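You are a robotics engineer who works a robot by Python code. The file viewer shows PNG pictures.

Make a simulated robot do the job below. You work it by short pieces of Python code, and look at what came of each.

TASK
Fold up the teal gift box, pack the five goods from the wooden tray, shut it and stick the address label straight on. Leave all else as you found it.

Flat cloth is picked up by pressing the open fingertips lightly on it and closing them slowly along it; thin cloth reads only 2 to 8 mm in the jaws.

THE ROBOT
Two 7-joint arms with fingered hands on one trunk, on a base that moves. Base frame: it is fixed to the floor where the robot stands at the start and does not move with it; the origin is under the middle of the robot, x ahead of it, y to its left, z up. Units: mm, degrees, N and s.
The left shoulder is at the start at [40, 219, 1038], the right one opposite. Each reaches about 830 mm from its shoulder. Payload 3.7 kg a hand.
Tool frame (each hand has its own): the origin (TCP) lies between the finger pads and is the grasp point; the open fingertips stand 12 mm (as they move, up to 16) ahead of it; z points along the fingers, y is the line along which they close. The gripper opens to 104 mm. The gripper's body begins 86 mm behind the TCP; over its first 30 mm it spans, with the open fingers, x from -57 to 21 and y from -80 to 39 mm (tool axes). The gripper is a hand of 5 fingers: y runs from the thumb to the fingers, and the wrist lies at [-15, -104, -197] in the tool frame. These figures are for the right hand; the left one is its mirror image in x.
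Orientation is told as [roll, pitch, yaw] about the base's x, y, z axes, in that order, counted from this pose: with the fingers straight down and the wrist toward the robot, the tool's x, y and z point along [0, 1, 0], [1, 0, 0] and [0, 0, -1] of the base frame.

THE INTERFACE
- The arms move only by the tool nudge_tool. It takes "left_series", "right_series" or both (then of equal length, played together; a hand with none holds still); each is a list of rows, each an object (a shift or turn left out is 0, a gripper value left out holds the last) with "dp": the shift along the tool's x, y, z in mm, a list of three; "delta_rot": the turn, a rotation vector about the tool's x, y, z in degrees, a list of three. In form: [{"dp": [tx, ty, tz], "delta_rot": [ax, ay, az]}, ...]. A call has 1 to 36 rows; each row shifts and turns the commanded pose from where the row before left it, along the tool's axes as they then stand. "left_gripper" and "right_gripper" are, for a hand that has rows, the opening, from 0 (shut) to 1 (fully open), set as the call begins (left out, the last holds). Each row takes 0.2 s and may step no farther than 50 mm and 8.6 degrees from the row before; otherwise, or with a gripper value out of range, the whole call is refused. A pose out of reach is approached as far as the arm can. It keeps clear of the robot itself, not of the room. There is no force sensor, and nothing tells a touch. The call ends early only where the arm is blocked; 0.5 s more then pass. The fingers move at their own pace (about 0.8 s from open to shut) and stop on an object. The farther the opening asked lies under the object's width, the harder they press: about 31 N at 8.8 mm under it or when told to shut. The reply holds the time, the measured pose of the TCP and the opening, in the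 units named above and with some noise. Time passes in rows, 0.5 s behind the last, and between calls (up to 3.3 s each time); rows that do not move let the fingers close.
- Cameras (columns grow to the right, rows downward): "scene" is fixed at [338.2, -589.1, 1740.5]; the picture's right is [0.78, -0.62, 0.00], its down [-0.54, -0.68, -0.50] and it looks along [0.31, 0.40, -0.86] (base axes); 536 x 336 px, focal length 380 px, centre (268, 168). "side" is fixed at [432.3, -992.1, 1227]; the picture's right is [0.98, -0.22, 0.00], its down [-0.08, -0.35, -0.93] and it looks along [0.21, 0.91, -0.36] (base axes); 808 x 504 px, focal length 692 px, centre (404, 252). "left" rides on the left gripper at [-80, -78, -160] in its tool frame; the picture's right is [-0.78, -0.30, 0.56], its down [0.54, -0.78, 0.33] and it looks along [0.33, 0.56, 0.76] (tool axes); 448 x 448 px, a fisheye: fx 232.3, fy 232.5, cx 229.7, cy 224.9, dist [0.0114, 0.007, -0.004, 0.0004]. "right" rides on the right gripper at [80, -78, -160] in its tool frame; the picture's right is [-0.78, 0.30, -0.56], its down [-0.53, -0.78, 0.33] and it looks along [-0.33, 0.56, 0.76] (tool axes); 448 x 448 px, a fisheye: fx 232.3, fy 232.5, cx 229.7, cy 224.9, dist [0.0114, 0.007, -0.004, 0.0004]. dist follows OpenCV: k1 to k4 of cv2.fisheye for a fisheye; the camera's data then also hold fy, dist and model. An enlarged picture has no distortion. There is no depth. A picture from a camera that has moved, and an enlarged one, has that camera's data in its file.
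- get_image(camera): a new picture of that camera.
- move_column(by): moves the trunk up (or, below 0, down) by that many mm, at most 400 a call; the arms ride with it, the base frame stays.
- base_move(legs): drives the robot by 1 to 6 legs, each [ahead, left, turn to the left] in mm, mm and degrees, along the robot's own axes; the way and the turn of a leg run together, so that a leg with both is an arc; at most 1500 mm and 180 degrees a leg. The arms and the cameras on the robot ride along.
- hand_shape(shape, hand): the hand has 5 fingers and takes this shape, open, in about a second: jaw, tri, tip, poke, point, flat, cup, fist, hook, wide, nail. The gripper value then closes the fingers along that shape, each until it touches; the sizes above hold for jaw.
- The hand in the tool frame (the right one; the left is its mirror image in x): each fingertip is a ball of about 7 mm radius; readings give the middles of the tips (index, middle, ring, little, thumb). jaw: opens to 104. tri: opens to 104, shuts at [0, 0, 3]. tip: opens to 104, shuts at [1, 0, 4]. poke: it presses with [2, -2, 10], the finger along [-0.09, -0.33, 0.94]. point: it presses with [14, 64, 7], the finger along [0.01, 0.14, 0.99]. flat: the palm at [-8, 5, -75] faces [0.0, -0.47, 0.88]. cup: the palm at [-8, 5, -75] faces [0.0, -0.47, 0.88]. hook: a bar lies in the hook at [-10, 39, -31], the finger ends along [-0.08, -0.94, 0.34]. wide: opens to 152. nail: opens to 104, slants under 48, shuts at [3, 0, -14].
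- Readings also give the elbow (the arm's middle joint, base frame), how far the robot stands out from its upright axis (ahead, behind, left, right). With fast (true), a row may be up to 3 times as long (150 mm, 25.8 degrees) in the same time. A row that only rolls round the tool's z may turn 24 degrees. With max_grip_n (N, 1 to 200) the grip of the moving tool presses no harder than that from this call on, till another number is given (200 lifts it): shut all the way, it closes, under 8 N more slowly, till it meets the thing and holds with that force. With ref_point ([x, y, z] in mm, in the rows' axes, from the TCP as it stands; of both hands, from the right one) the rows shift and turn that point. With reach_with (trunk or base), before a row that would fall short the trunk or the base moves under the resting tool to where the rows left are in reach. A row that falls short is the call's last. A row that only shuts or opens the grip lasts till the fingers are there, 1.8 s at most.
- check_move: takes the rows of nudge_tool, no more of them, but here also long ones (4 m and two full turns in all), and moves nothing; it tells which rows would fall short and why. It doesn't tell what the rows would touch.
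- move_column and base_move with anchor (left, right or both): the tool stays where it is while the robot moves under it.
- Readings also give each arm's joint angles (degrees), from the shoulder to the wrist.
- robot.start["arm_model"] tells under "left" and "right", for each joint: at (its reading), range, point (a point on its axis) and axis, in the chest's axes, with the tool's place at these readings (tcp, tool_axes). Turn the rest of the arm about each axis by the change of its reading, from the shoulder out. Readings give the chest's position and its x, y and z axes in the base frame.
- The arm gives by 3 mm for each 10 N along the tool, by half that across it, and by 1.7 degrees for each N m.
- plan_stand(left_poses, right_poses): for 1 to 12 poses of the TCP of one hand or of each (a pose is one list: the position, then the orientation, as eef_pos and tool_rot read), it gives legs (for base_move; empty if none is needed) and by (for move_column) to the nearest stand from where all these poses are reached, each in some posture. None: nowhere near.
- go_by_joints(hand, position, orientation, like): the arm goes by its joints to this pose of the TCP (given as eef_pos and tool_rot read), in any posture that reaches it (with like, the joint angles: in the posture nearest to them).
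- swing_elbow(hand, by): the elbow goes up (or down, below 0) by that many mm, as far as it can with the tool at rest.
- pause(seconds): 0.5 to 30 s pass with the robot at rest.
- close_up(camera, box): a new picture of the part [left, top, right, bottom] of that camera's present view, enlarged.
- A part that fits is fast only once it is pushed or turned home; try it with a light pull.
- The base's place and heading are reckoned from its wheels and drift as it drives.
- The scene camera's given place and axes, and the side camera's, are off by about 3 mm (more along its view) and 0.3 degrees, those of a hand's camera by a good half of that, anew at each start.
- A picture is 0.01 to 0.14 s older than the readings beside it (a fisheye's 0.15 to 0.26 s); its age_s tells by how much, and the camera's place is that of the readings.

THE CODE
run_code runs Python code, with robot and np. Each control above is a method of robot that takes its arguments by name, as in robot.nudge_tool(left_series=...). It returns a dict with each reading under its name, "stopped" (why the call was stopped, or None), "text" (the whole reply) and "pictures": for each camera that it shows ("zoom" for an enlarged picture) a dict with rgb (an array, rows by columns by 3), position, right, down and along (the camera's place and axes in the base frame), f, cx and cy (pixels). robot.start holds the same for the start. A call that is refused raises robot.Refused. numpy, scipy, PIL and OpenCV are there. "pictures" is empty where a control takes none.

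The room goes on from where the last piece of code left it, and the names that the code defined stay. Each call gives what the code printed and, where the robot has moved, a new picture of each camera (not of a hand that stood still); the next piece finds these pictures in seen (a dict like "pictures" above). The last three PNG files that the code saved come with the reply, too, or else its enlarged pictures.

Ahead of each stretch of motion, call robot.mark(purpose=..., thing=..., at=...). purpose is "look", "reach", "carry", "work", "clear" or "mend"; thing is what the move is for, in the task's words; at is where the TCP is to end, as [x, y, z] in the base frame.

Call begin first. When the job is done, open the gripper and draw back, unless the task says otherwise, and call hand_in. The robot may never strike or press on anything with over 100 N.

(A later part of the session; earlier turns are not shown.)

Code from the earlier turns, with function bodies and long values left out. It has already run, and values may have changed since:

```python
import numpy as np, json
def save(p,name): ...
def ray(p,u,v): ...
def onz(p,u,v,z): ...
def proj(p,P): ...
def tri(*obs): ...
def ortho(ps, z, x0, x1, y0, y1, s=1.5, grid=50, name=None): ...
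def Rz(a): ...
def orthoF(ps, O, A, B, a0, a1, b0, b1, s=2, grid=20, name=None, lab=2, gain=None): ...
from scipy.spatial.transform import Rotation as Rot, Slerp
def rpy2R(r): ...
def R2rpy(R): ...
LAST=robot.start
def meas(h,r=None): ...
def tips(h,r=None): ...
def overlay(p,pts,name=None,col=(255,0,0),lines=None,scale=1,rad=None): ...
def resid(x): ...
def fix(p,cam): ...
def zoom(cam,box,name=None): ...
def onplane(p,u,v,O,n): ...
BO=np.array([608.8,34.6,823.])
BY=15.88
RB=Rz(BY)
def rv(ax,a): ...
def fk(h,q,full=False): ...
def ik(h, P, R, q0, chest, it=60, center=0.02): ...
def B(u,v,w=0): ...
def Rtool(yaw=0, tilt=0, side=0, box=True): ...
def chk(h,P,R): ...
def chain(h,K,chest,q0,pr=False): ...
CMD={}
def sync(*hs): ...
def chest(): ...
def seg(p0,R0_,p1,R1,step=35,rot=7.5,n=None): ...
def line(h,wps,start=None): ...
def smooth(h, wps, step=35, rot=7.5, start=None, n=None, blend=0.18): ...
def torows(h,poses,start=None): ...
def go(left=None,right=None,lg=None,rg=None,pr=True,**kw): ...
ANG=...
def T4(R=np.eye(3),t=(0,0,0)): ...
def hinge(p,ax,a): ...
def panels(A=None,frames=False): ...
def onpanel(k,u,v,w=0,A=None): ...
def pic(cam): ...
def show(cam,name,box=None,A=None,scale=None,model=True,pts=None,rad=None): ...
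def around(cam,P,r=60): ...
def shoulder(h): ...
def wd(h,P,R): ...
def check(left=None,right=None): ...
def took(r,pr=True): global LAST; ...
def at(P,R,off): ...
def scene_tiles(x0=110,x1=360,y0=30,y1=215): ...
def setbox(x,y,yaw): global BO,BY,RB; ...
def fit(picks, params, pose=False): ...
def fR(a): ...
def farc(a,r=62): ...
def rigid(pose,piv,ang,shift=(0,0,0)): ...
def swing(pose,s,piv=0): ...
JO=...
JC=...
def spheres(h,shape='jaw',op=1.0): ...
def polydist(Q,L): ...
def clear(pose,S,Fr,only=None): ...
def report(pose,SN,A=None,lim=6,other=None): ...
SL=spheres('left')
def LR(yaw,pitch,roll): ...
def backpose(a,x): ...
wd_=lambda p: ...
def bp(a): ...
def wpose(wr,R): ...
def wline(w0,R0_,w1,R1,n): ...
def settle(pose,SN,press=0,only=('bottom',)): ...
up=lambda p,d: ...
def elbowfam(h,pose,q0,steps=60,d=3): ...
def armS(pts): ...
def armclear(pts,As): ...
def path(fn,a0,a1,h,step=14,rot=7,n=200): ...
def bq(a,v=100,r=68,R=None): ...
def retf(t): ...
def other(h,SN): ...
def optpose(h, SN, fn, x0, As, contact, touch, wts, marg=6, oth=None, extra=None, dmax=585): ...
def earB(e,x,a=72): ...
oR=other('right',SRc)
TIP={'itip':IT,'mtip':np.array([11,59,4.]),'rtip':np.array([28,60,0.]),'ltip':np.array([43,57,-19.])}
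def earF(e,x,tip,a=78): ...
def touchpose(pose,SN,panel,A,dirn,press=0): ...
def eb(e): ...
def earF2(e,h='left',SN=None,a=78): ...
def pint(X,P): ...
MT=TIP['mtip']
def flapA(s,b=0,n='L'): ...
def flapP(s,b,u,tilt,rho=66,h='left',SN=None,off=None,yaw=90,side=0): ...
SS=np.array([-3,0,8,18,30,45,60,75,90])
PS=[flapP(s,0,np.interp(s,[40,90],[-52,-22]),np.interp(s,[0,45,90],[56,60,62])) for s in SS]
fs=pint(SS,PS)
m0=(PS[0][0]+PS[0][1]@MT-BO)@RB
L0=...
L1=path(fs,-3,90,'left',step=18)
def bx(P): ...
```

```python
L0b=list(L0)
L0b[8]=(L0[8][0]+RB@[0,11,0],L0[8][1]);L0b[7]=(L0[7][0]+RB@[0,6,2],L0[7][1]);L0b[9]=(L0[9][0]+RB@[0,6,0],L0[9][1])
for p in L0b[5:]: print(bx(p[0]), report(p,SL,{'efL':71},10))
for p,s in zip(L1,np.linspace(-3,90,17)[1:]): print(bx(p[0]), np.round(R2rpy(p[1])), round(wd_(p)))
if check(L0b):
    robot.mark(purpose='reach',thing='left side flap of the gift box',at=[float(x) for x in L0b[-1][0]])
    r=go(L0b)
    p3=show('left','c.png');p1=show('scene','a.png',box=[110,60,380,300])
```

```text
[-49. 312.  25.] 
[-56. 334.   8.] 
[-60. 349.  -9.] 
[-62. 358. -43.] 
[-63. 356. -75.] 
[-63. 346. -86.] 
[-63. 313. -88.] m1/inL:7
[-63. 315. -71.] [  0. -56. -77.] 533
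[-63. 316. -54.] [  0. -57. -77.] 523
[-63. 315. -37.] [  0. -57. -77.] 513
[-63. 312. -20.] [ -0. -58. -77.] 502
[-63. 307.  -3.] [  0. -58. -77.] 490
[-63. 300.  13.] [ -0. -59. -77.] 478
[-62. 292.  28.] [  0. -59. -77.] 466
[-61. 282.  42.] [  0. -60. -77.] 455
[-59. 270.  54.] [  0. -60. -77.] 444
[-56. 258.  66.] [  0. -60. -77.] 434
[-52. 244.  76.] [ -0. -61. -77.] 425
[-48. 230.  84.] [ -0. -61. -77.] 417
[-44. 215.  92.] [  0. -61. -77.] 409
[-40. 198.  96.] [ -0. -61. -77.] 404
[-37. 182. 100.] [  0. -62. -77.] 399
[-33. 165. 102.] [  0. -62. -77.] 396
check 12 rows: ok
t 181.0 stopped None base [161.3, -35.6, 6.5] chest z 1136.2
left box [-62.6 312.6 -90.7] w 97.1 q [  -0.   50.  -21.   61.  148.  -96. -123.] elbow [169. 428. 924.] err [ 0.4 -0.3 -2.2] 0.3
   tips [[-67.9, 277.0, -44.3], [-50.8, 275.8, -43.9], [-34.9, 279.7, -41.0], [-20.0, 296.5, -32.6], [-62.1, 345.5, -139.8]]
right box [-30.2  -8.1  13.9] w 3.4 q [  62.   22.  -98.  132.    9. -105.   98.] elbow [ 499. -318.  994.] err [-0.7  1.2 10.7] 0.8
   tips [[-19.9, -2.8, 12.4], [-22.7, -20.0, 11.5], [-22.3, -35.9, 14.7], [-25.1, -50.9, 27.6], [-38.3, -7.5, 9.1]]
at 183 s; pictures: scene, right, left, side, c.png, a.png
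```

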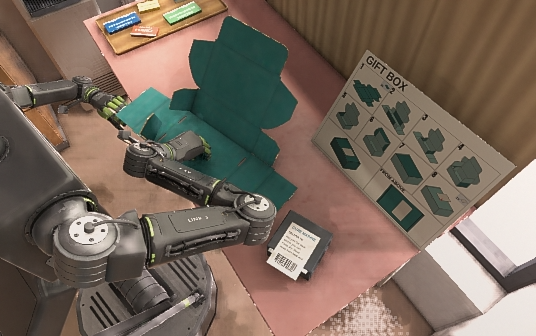

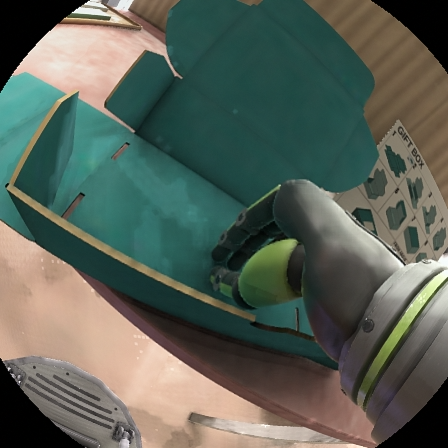

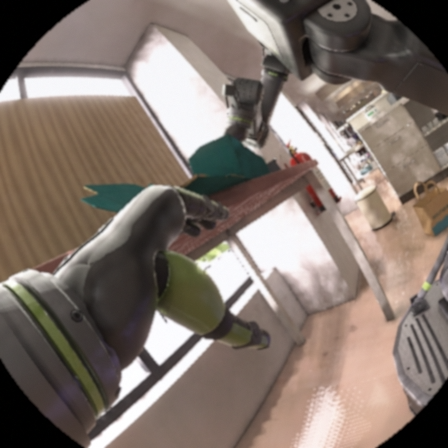

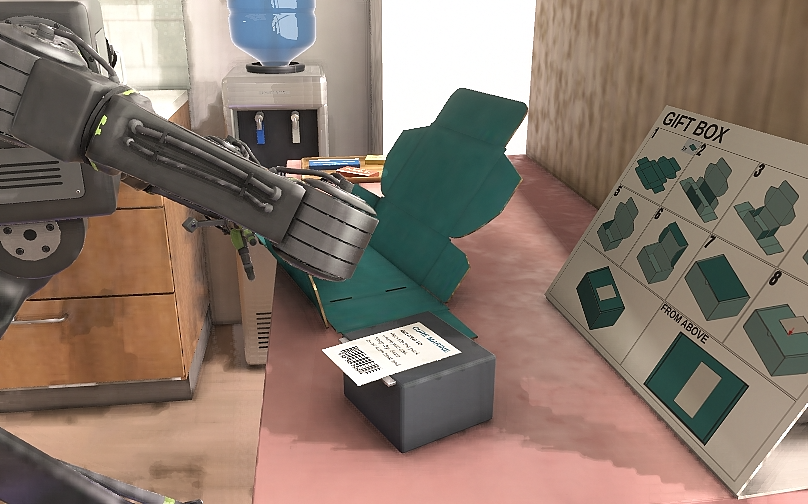

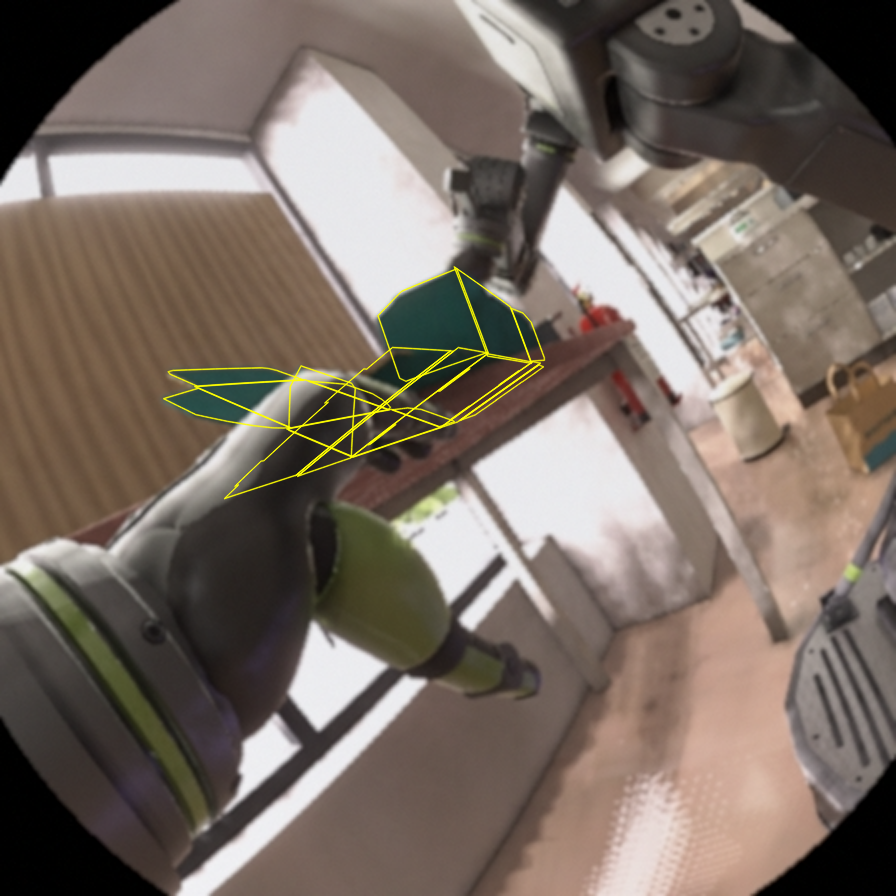

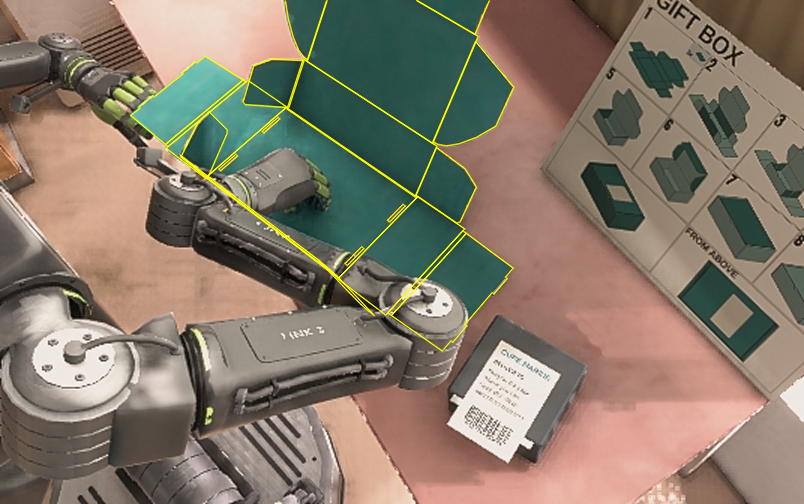

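```python
print([ (np.round(j['range']).tolist()) for j in robot.start['arm_model']['left']['joints']] if 'joints' in robot.start['arm_model']['left'] else robot.start['arm_model']['left'].keys())
if check(L1):
    robot.mark(purpose='work',thing='left side flap of the gift box',at=[float(x) for x in L1[-1][0]])
    r=go(L1)
    A={'sideL':90,'efL':90,'ebL':90}
    p3=show('right','c.png',A=A);p1=show('scene','a.png',box=[110,60,380,300],A=A);p2=show('left','b.png',A=A)
```

```text
dict_keys(['at', 'range', 'point', 'axis', 'slides', 'tcp', 'tool_axes'])
check 16 rows: ok
t 188.5 stopped None base [161.3, -35.6, 6.5] chest z 1134.9
left box [-32.9 167.4 100.8] w 96.2 q [ -3.  43.  -3. 106. 140. -70. -86.] elbow [161. 399. 901.] err [ 0.1  2.1 -1. ] 0.4
   tips [[-40.2, 137.5, 150.1], [-21.3, 135.5, 151.1], [-5.4, 139.6, 153.7], [9.5, 157.2, 160.3], [-32.3, 195.1, 48.6]]
right box [-30.   -7.9  13.9] w 3.6 q [  62.   22.  -98.  132.    9. -105.   98.] elbow [ 503. -318.  997.] err [-0.5  1.4 10.7] 0.8
   tips [[-19.8, -2.6, 12.4], [-22.6, -19.9, 11.5], [-22.1, -35.8, 14.7], [-25.0, -50.7, 27.6], [-38.1, -7.3, 9.1]]
at 191 s; pictures: scene, left, side, c.png, a.png, b.png
```

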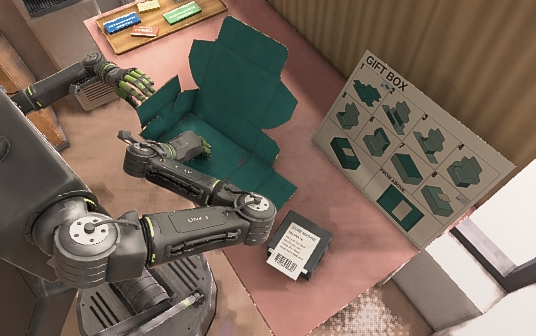

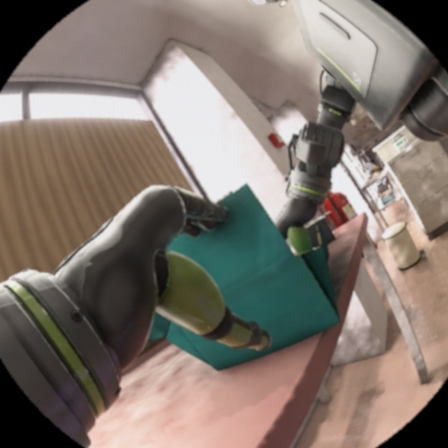

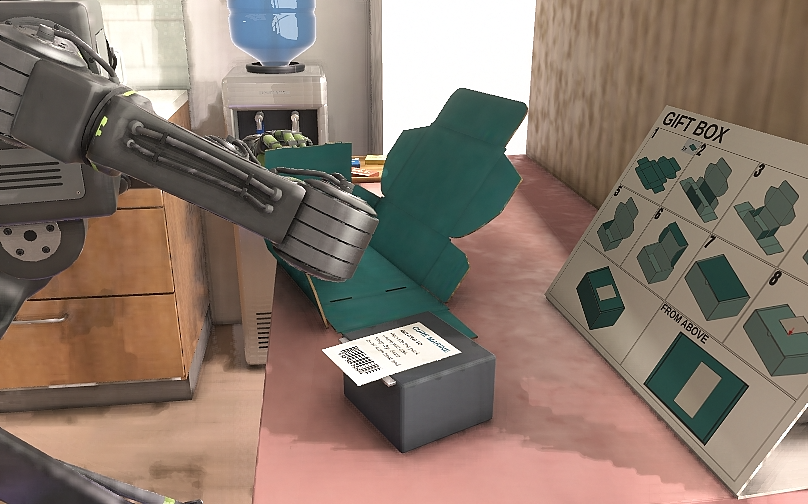

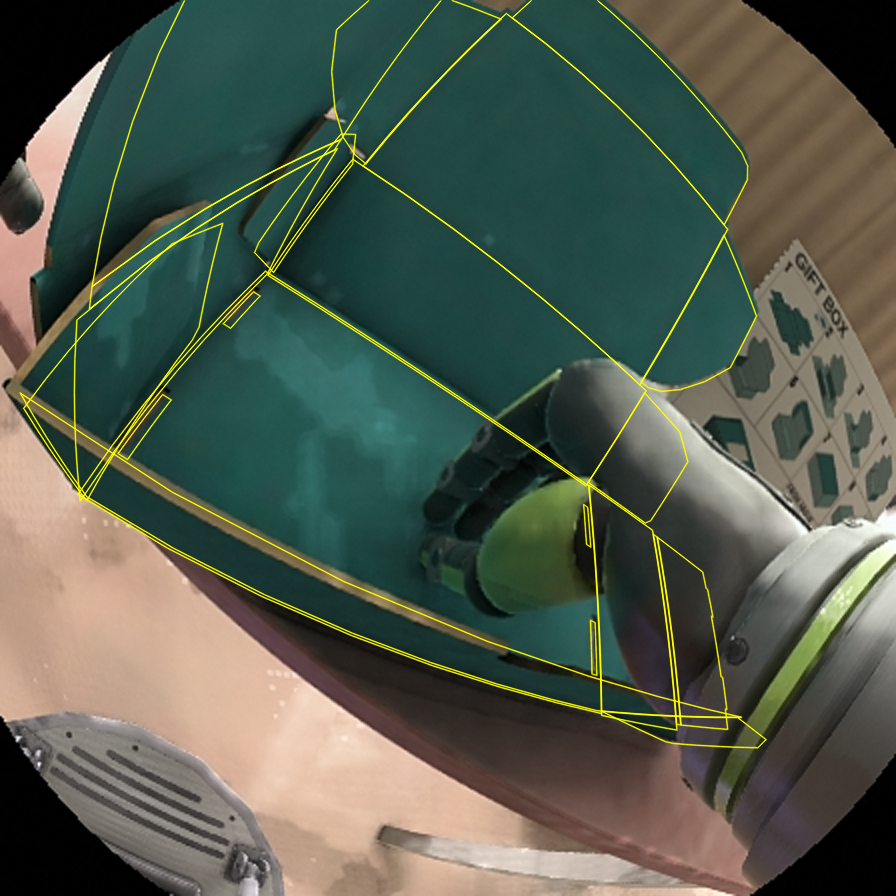

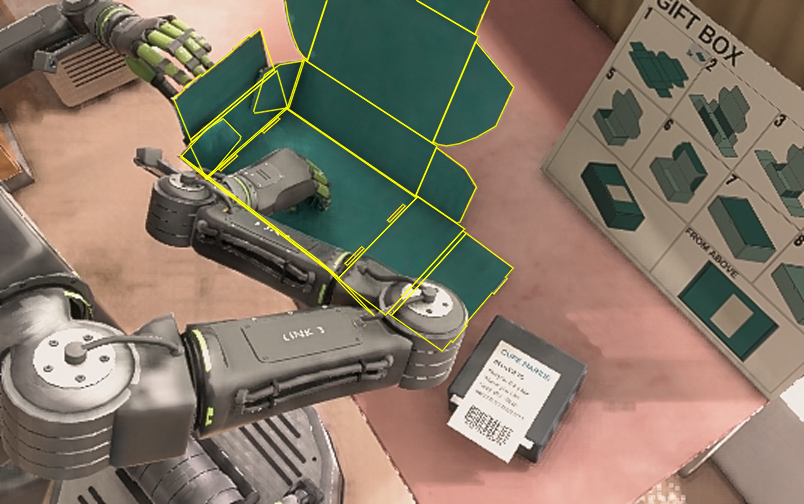

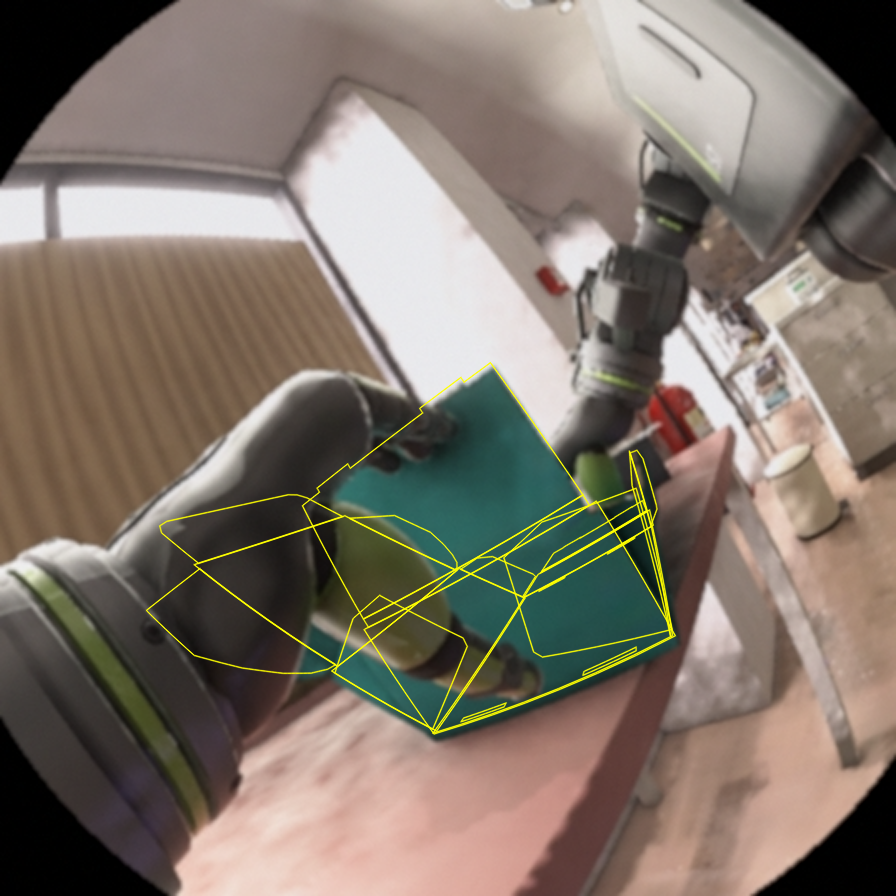

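```python
print(robot.start['arm_model']['left']['range'])
pa=show('scene','a.png',box=[125,60,225,160],model=False)
pb=show('right','b.png',box=[0,0,230,270],model=False)
pc=show('left','c.png',box=[140,160,370,390],model=False)
print(pa['rgb'].shape,pb['rgb'].shape,pc['rgb'].shape)
```

```text
[[-66.0, 170.0], [-23.0, 147.0], [-147.0, 147.0], [2.0, 144.0], [-164.0, 164.0], [-115.0, 115.0], [-172.0, 172.0]]
(336, 536, 3) (448, 448, 3) (448, 448, 3)
at 194 s; pictures: a.png, b.png, c.png
```

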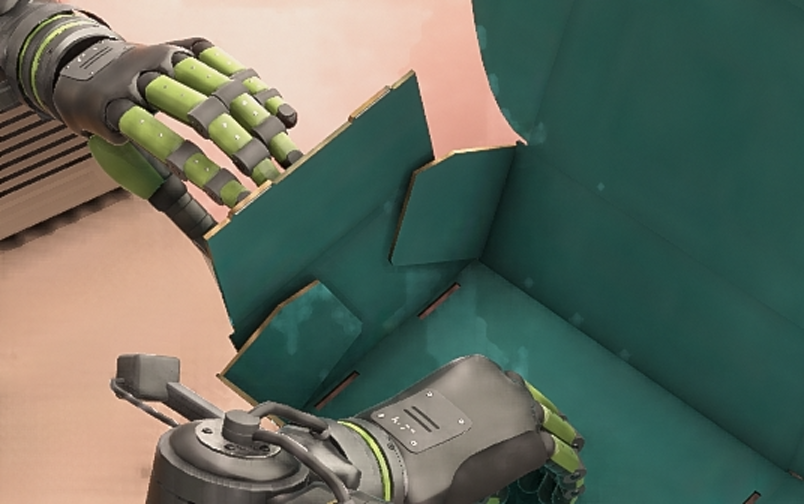

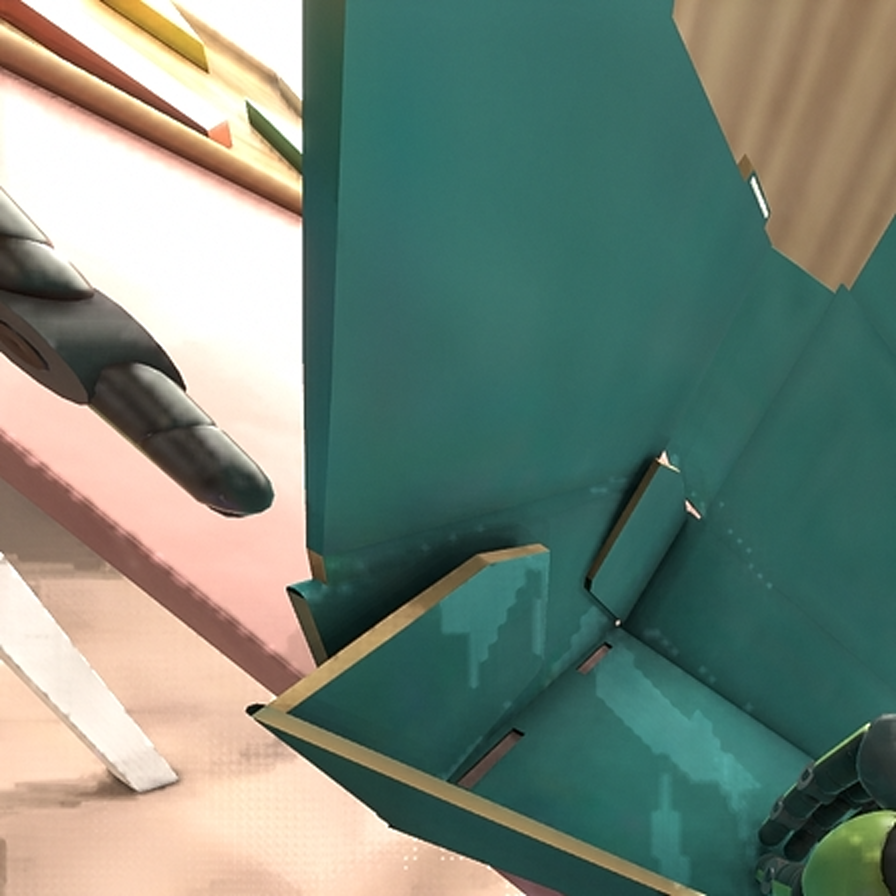

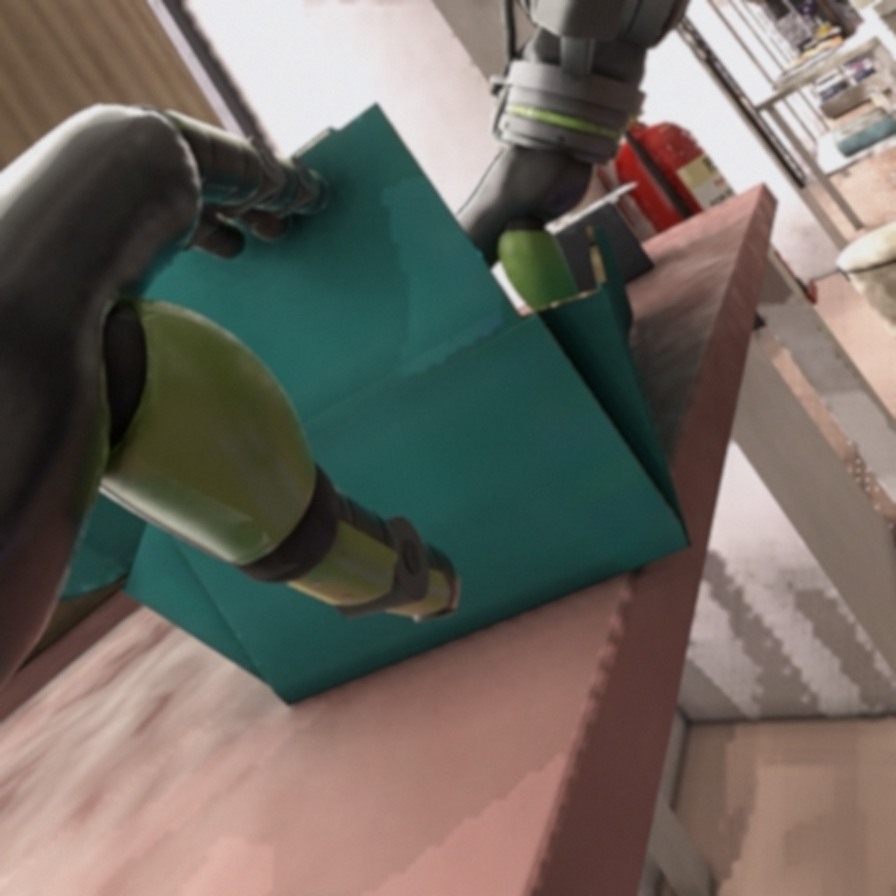

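```python
a=lambda x,y:(x/1.5,y/1.5); b=lambda x,y:(x/2,y/2)
ANG.update(sideL=80,in1L=10,in2L=10,efL=80,ebL=80)
picks=[(pa,a(205,236),'inL',(-73,292,-3)),(pa,a(413,72),'inL',(73,292,-1.5)),(pc,b(377,103),'inL',(-73,292,-3)),
(pc,b(539,314),'sideL',(-80,206.5,-3)),(pc,b(689,546),'sideL',(-80,125,-3)),(pc,b(291,704),'sideL',(80,125,-3)),
(pb,b(288,589),'sideL',(-80,206.5,-3)),(pb,b(310,549),'inL',(-76,212.5,-3)),
(pa,a(317,282),'efL',(-142,197,-1.5)),(pa,a(221,376),'efL',(-158,122.3,-1.5)),(pb,b(546,549),'efL',(-142,197,-1.5)),(pb,b(484,554),'efL',(-155,172,-1.5)),(pb,b(262,711),'efL',(-158,122.3,-1.5)),
(pa,a(415,172),'ebL',(142,197,-1.5)),(pa,a(456,152),'ebL',(155,172,-1.5)),(pa,a(520,144),'ebL',(158,122.3,-1.5)),(pb,b(660,459),'ebL',(142,197,-1.5)),(pb,b(589,582),'ebL',(86,197,-1.5))]
o=(BO.copy(),BY)
fit(picks,['sideL','in1L','in2L','efL','ebL','front','back'],pose=True)
overlay(pa,None,'a.png',lines=list(panels().values()),scale=1.5);overlay(pb,None,'b.png',lines=list(panels().values()),scale=2);overlay(pc,None,'c.png',lines=list(panels().values()),scale=2)
```

```text
{'sideL': np.float64(83.0), 'in1L': np.float64(15.0), 'in2L': np.float64(1.1), 'efL': np.float64(87.6), 'ebL': np.float64(85.8), 'front': np.float64(75.6), 'back': np.float64(51.8)} [553.6   8.2 823. ] 12.4 res [0.5 1.5 2.1 3.6 3.2 4.8 2.2 2.6 2.  2.5 3.  3.2 1.8 1.6 1.9 1.  3.3 0.8]
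at 194 s; pictures: a.png, b.png, c.png
```

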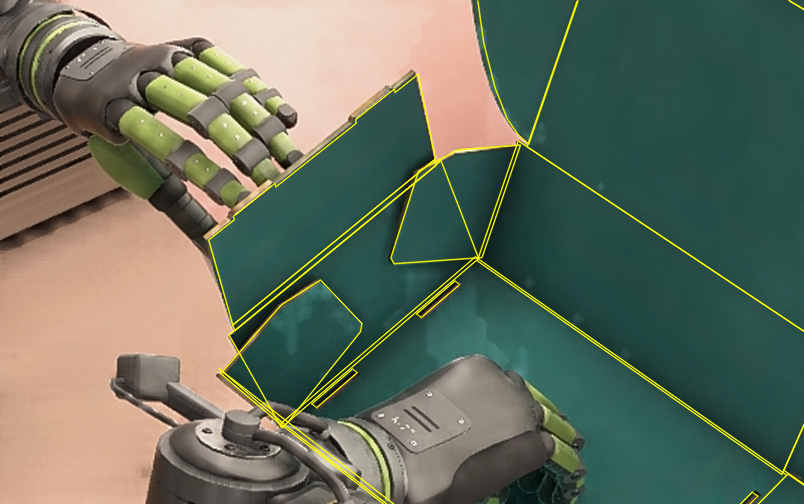

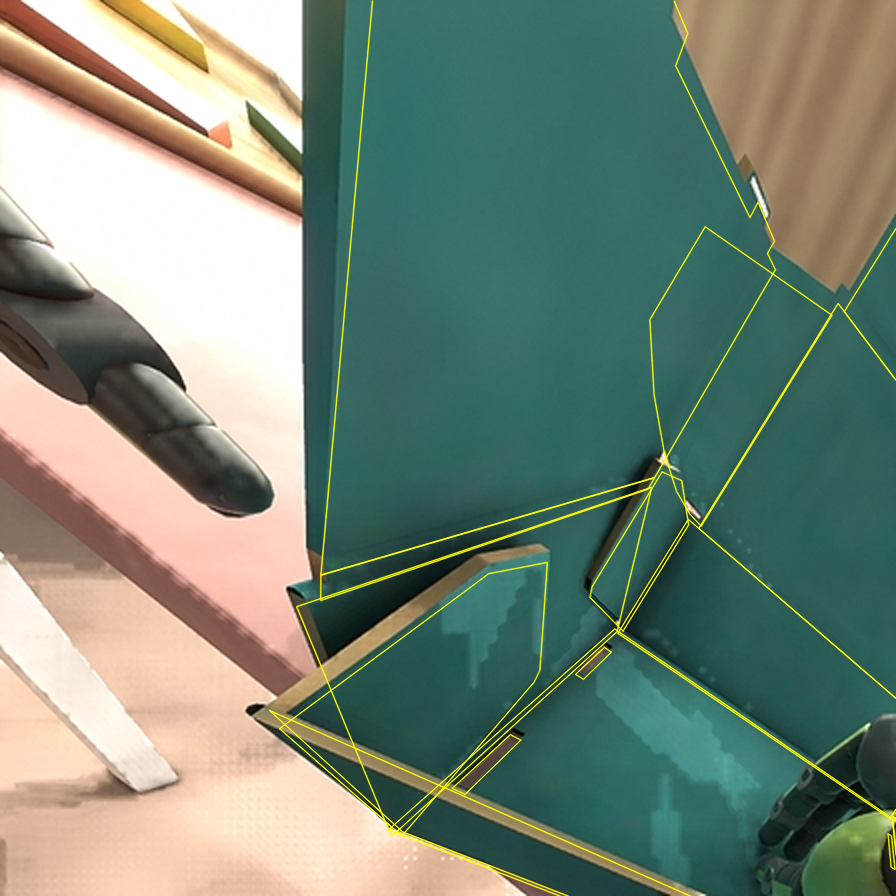

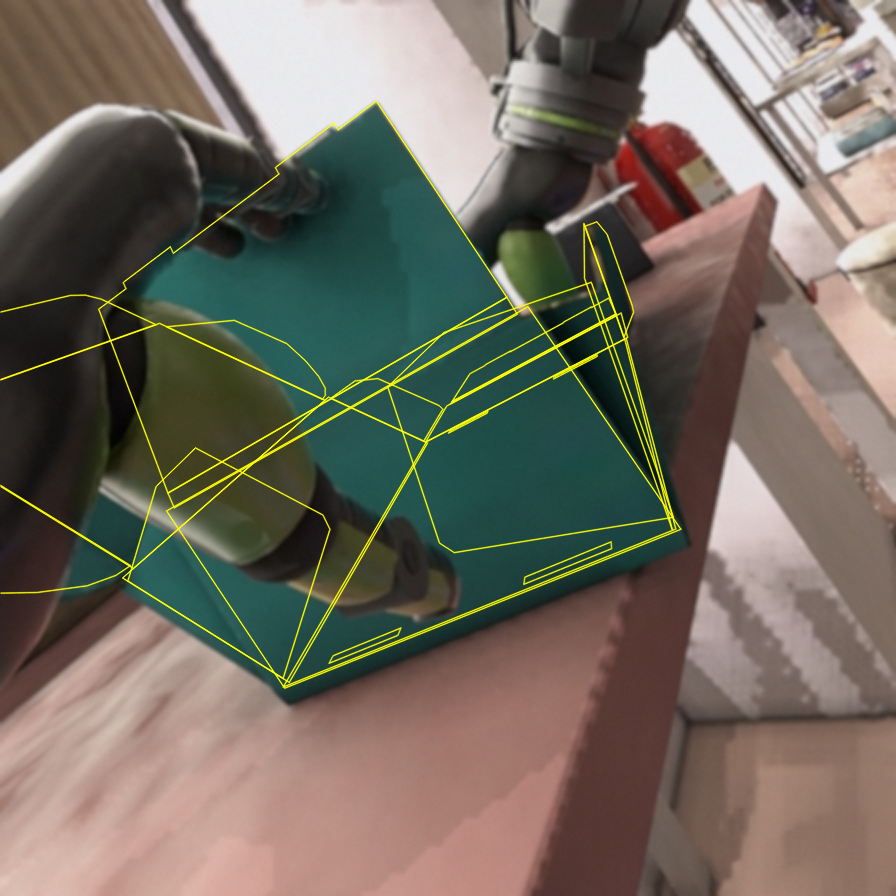

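```python
setbox(555.0,7.6,12.8)
def lidP(a,s0,v0,psi,back=0,dn=0,rad=0,tw=0):
    M=panels({'back':a},True)['lid'][0]
    z=np.array([-np.sin(np.radians(psi)),np.cos(np.radians(psi)),0]);y=np.array([0,0,-1.]);x=np.cross(y,z)
    R=M[:3,:3]@np.c_[x,y,z]@rv([1,0,0],tw)
    P=(M@[s0+rad,v0,-1.5+dn,1])[:3]
    return (P-R[:,2]*back,R)
SRh=spheres('right','jaw',0.5)
for psi,s0,v0 in[(20,305,-72),(30,297,-70),(30,292,-75),(40,285,-68),(40,290,-62),(50,283,-62)]:
    print(psi,s0,v0)
    for a_ in(52,89):
        p=lidP(a_,s0,v0,psi);print('  ',a_,round(wd('right',*p)),report(p,SRh,{'back':a_},12))
```

```text
20 305 -72
   52 555 l0/dustR:9 palm/dustR:-4
   89 370 l0/dustR:9 palm/dustR:-4
30 297 -70
   52 567 l0/dustR:10 palm/dustR:5
   89 366 l0/dustR:10 palm/dustR:5
30 292 -75
   52 564 l0/dustR:9 palm/dustR:2
   89 367 l0/dustR:9 palm/dustR:2
40 285 -68
   52 575 palm/tuck:11 l0/dustR:11 palm/dustR:9
   89 363 palm/tuck:11 l0/dustR:11 palm/dustR:9
40 290 -62
   52 577 palm/tuck:5 palm/dustR:11
   89 362 palm/tuck:5 palm/dustR:11
50 283 -62
   52 588 palm/tuck:-8 t0/tuck:10
   89 361 palm/tuck:-8 t0/tuck:10
at 194 s; pictures: none, as the robot has not moved
```

```python
G=lambda a,**k:lidP(a,286,-69,40,**k)
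pr,Rr=CMD['right']
pre=G(52,back=95)
from scipy.spatial.transform import Slerp
mid=Slerp([0,1],Rot.from_matrix([Rr,pre[1]]))
print(bx(pr),bx(pre[0]),np.degrees(Rot.from_matrix(pre[1]@Rr.T).magnitude()),wd('right',*pre))
W=[(B(-28,-12,30),Rr),(B(0,-50,120),mid(0.2).as_matrix()),(B(90,-130,205),mid(0.6).as_matrix()),(B(190,-185,235),mid(0.92).as_matrix()),pre]
R0_=smooth('right',W,step=32)+line('right',[(*G(52),20)],start=pre)
A0={'sideL':62,'in1L':10,'in2L':0,'efL':80,'ebL':75}
q=np.array(LAST['right_joint angles'],float)
for p in R0_:
    q,e,pts=ik('right',*p,q,chest())
    print(bx(p[0]),round(wd('right',*p)),np.round(q),round(e,1),np.round(pts[3]),report(p,SRh,A0,12),armclear(pts,[A0]))
check(right=R0_)
```

```text
[-29. -10.   3.] [ 244. -142.  210.] 69.81524962880171 626.0
[-28. -13.  34.] 277 [  64.   23.  -94.  134.   14. -106.   97.] 0.0 [ 505. -321. 1005.] t0/front:10 t1/front:11 t2/front:10 ('efR', 82)
[-22. -21.  64.] 267 [  79.   26.  -98.  136.   28. -100.  106.] 0.0 [ 524. -334. 1075.]  ('front', 126)
[-13. -34.  92.] 265 [ 85.  32. -95. 136.  38. -93. 105.] 0.0 [ 519. -361. 1109.]  ('front', 156)
[ -1. -48. 117.] 272 [ 89.  37. -91. 135.  47. -87. 102.] 0.0 [ 508. -388. 1131.]  ('front', 182)
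[ 12. -63. 139.] 289 [ 91.  42. -87. 131.  56. -81.  96.] 0.0 [ 494. -414. 1142.]  ('table', 200)
[ 29. -80. 160.] 316 [ 92.  47. -84. 126.  66. -76.  89.] 0.0 [ 480. -433. 1147.]  ('table', 200)
[ 49. -98. 178.] 349 [ 92.  49. -81. 118.  75. -73.  81.] 0.0 [ 472. -444. 1149.]  ('table', 200)
[  71. -116.  194.] 387 [ 92.  50. -78. 109.  84. -72.  73.] 0.0 [ 470. -446. 1148.]  ('table', 200)
[  93. -132.  207.] 425 [ 91.  49. -76.  99.  91. -73.  66.] 0.0 [ 473. -442. 1146.]  ('table', 200)
[ 119. -149.  218.] 468 [ 90.  46. -74.  88.  97. -76.  59.] 0.0 [ 482. -430. 1144.]  ('table', 200)
[ 148. -167.  227.] 513 [ 90.  41. -71.  73. 102. -80.  52.] 0.0 [ 496. -410. 1142.]  ('table', 200)
[ 175. -180.  234.] 555 [ 90.  35. -69.  57. 105. -85.  45.] 0.0 [ 512. -380. 1143.]  ('table', 200)
[ 198. -185.  234.] 587 [ 91.  28. -66.  40. 105. -90.  38.] 0.0 [ 527. -342. 1147.]  ('table', 200)
[ 221. -170.  225.] 608 [ 92.  16. -58.  19.  97. -93.  30.] 0.1 [ 540. -281. 1157.]  ('table', 200)
[ 244. -142.  210.] 626 [ 89.  13. -53.  19.  93. -91.  32.] 17.0 [ 542. -265. 1144.]  ('dustR', 183)
[ 237. -127.  200.] 615 [ 92.   6. -49.   5.  87. -91.  25.] 3.9 [ 541. -228. 1163.]  ('dustR', 171)
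[ 229. -113.  190.] 605 [ 170.  -23.  -48.    2.   86.  -97. -172.] 809.5 [ 245. -103. 1420.]  ('table', 200)
[221. -98. 181.] 595 [ 170.  -23.  -39.    2.   93.  -95. -172.] 825.0 [ 244. -105. 1421.]  ('table', 200)
[214. -84. 171.] 585 [ 170.  -23.  -33.    2.   99. -104. -172.] 815.3 [ 243. -107. 1422.]  ('table', 200)
[206. -69. 162.] 576 [ 170.  -23.  -34.    2.   97. -115. -172.] 781.6 [ 243. -106. 1422.] palm/tuck:11 l0/dustR:11 palm/dustR:9 ('table', 200)
check 20 rows: right hand would fall short: row 15 (row 15: joint 4 at its end (1 is at the shoulder); short by 20.0 mm and 1.0 degrees; another posture of the arm reaches the last pose; with reach_with the robot looks for a place from which the rows are in reach)
right fingertips at the last pose, as now bent (base frame): [[778.0, -7.0, 981.0], [771.0, -19.0, 971.0], [770.0, -34.0, 962.0], [773.0, -52.0, 959.0], [762.0, -15.0, 989.0]]
at 197 s; pictures: scene, side
```

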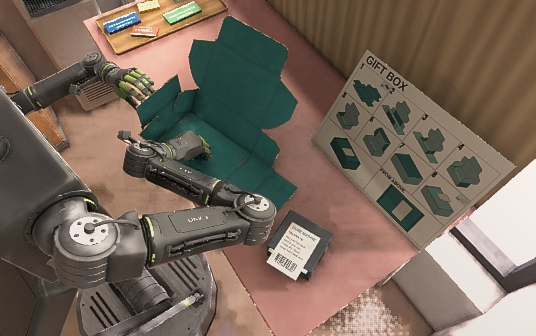

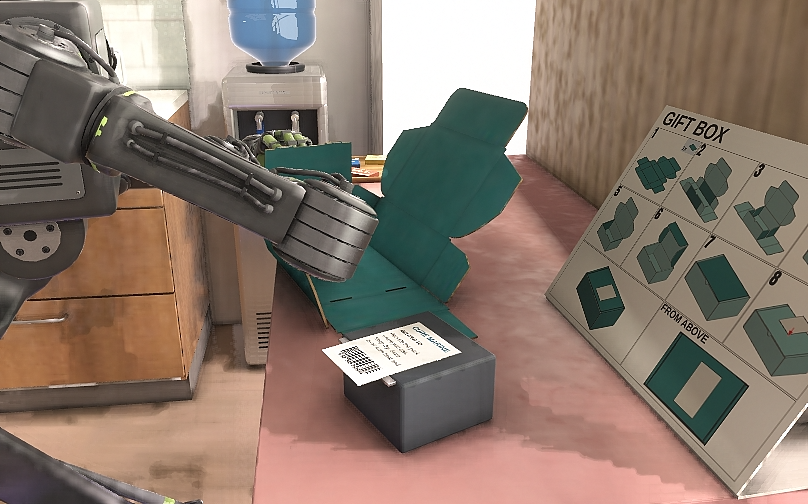

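```python
SRh=spheres('right','jaw',0.6)
def ikpath(h,Ps,SN,As,lim=12,q=None,oth=None):
    q=np.array(LAST[h+'_joint angles'] if q is None else q,float)
    for i,p in enumerate(Ps):
        A=As[i] if isinstance(As,list) else As
        q,e,pts=ik(h,*p,q,chest())
        print(i,bx(p[0]),round(wd(h,*p)),np.round(q).astype(int),round(e),np.round(pts[3]).astype(int),report(p,SN[i] if isinstance(SN,list) else SN,A,lim,oth),armclear(pts,[A]))
    return q
for tw in(-20,-30):
  for back in (85,60,40,20,0):
    p=G(52,back=back,tw=tw,dn=0);print(tw,back,wd('right',*p),report(p,SRh,{'back':52},14))
```

```text
-20 85 527.0 
-20 60 519.0 mtip/lid:12 i1/tuck:12 i2/tuck:8 itip/tuck:9 l2/dustR:11 ltip/dustR:10 rtip/dustR:11
-20 40 514.0 i1/tuck:7 i2/tuck:8 l1/dustR:3 l2/dustR:2 ltip/dustR:8
-20 20 510.0 i1/lid:14 i0/tuck:4 i1/tuck:7 l0/dustR:2 l1/dustR:-3 l2/dustR:6
-20 0 507.0 i0/lid:11 i0/tuck:-1 i1/tuck:13 palm/tuck:9 l0/dustR:-6 l1/dustR:3 l2/dustR:13 palm/dustR:8 r0/dustR:6
-30 85 480.0 
-30 60 477.0 itip/lid:12 mtip/lid:6 i1/tuck:12 i2/tuck:2 itip/tuck:-0 mtip/tuck:10 l2/dustR:13 ltip/dustR:8 mtip/dustR:9 r2/dustR:10 rtip/dustR:4
-30 40 476.0 i1/lid:12 i2/lid:8 itip/lid:8 m2/lid:8 mtip/lid:6 rtip/lid:10 i1/tuck:-2 i2/tuck:-2 itip/tuck:6 m2/tuck:10 mtip/tuck:7 l1/dustR:4 l2/dustR:-5 ltip/dustR:-4 m2/dustR:9 mtip/dustR:6 r1/dustR:9 r2/dustR:4 rtip/dustR:5
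-30 20 475.0 i1/lid:7 i2/lid:9 i0/tuck:2 i1/tuck:-4 i2/tuck:8 l0/dustR:8 l1/dustR:-9 l2/dustR:-4 ltip/dustR:6 r0/dustR:12 r1/dustR:7 r2/dustR:12
-30 0 475.0 i0/lid:7 i1/lid:7 l1/lid:12 l2/lid:12 m0/lid:11 i0/tuck:-6 i1/tuck:5 m0/tuck:13 l0/dustR:-6 l1/dustR:-7 l2/dustR:6 m0/dustR:13 r0/dustR:1 r1/dustR:11
at 197 s; pictures: none, as the robot has not moved
```

```python
pre=G(52,back=88,tw=-11,dn=-12)
end=G(52,tw=-8,dn=-6)
mid=Slerp([0,1],Rot.from_matrix([Rr,pre[1]]))
W=[(B(-26,-12,34),Rr),(B(0,-50,120),mid(0.2).as_matrix()),(B(90,-125,195),mid(0.6).as_matrix()),(B(180,-168,222),mid(0.95).as_matrix()),pre]
R0_=smooth('right',W,step=34)+line('right',[(*end,22)],start=pre)
q=ikpath('right',R0_,SRh,A0,14)
check(right=R0_)
# left: ease back
Lr=flapP(63,11,-21,62)
print(bx(Lr[0]),report(Lr,SL,{'sideL':63,'in1L':11,'in2L':0},12))
```

```text
0 [-26. -12.  37.] 277 [  65   23  -94  134   14 -106   97] 0 [ 506 -320 1008] t0/front:12 t1/front:10 t2/front:10 ttip/front:12 ('efR', 84)
1 [-19. -22.  69.] 267 [  80   26  -98  136   29 -100  107] 0 [ 525 -333 1082]  ('front', 130)
2 [-10. -37.  99.] 264 [ 86  32 -95 137  38 -93 106] 0 [ 519 -363 1115]  ('front', 160)
3 [  2. -53. 124.] 271 [ 90  38 -91 135  47 -87 103] 0 [ 506 -393 1134]  ('front', 186)
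4 [ 19. -70. 146.] 290 [ 91  44 -87 131  56 -80  97] 0 [ 489 -420 1142]  ('table', 200)
5 [ 41. -90. 166.] 320 [ 92  48 -83 125  65 -75  90] 0 [ 476 -439 1145]  ('table', 200)
6 [  66. -109.  182.] 356 [ 91  50 -80 116  73 -72  82] 0 [ 469 -448 1145]  ('table', 200)
7 [  91. -126.  196.] 395 [ 91  50 -77 107  81 -71  75] 0 [ 469 -448 1143]  ('table', 200)
8 [ 120. -142.  208.] 439 [ 89  48 -75  96  89 -71  68] 0 [ 475 -440 1139]  ('table', 200)
9 [ 151. -158.  218.] 486 [ 88  44 -72  82  96 -74  61] 0 [ 487 -424 1135]  ('table', 200)
10 [ 180. -168.  222.] 528 [ 87  39 -68  68 100 -77  55] 0 [ 502 -399 1130]  ('table', 200)
11 [ 208. -160.  218.] 555 [ 87  33 -66  57  99 -78  51] 0 [ 518 -367 1129]  ('table', 200)
12 [ 237. -135.  208.] 579 [ 87  24 -64  45  97 -79  48] 0 [ 533 -322 1128]  ('dustR', 188)
13 [ 230. -119.  196.] 571 [ 84  24 -63  49  95 -78  51] 0 [ 532 -324 1115]  ('dustR', 173)
14 [ 224. -102.  183.] 564 [ 82  24 -62  53  94 -76  53] 0 [ 531 -324 1104]  ('dustR', 158)
15 [218. -86. 171.] 558 [ 80  24 -62  56  93 -75  55] 0 [ 530 -323 1094] l0/dustR:14 ('dustR', 144)
16 [211. -69. 158.] 552 [ 78  24 -62  58  92 -74  57] 0 [ 529 -321 1085] palm/tuck:8 l0/dustR:8 palm/dustR:7 ('dustR', 130)
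check 17 rows: ok
[-32. 222.  87.] i2/inL:8 itip/inL:1 m2/inL:3 mtip/inL:1 r2/inL:7 rtip/inL:3
at 199 s; pictures: scene, side
```

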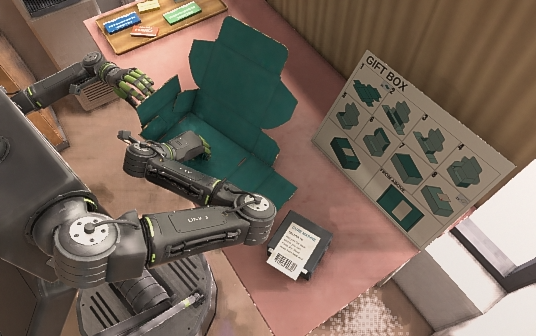

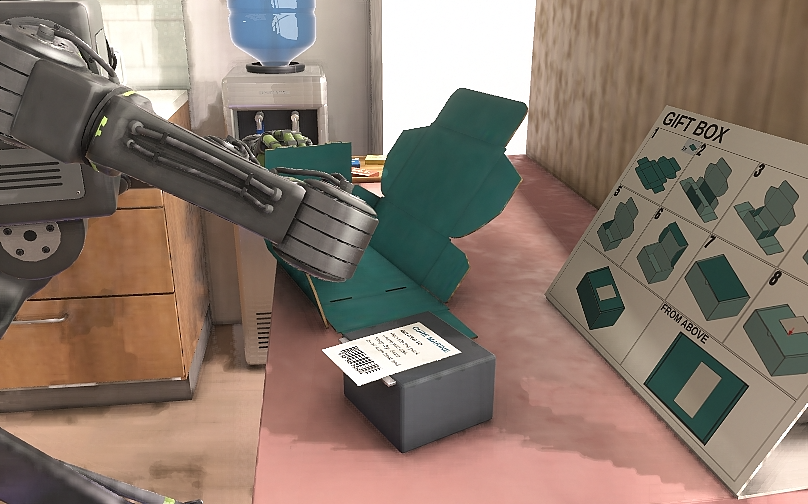

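```python
Lr=flapP(61,10,-21,62)
La=smooth('left',[flapP(72,13,-21,62),Lr],step=20)
print(len(La))
Ra=[CMD['right']]*(len(La)+1)+R0_[:1]
robot.mark(purpose='reach',thing='lid of the gift box (to hold the back wall upright)',at=[float(x) for x in end[0]])
r=go(La,Ra,pr=False)
r=go(right=R0_[1:13],rg=0.6)
ANG.update(sideL=61,in1L=10,in2L=0,efL=82,ebL=72,front=75,back=52)
p3=show('right','c.png');p1=show('scene','a.png',box=[110,10,380,250]);p2=show('side','b.png',box=[230,40,590,330])
```

```text
4
t 205.9 stopped None base [161.3, -35.6, 6.5] chest z 1136.5
left box [-30.  229.5  82. ] w 96.4 q [ -6.  46.   3.  97. 145. -80. -91.] elbow [146. 417. 917.] err [ 2.   1.3 -2.5] 0.1
   tips [[-37.1, 199.7, 131.4], [-18.2, 197.7, 132.4], [-2.3, 201.9, 134.9], [12.5, 219.6, 141.5], [-29.6, 257.0, 29.7]]
right box [ 237.9 -131.5  210.1] w 62.5 q [ 82.  21. -50.  46.  84. -84.  49.] elbow [ 534. -312. 1109.] err [1.  3.7 1.8] 0.4
   tips [[272.3, -129.6, 192.1], [264.4, -141.2, 181.4], [257.7, -154.1, 173.9], [255.7, -174.0, 171.4], [203.5, -123.5, 228.2]]
at 208 s; pictures: scene, right, left, side, c.png, a.png, b.png
```

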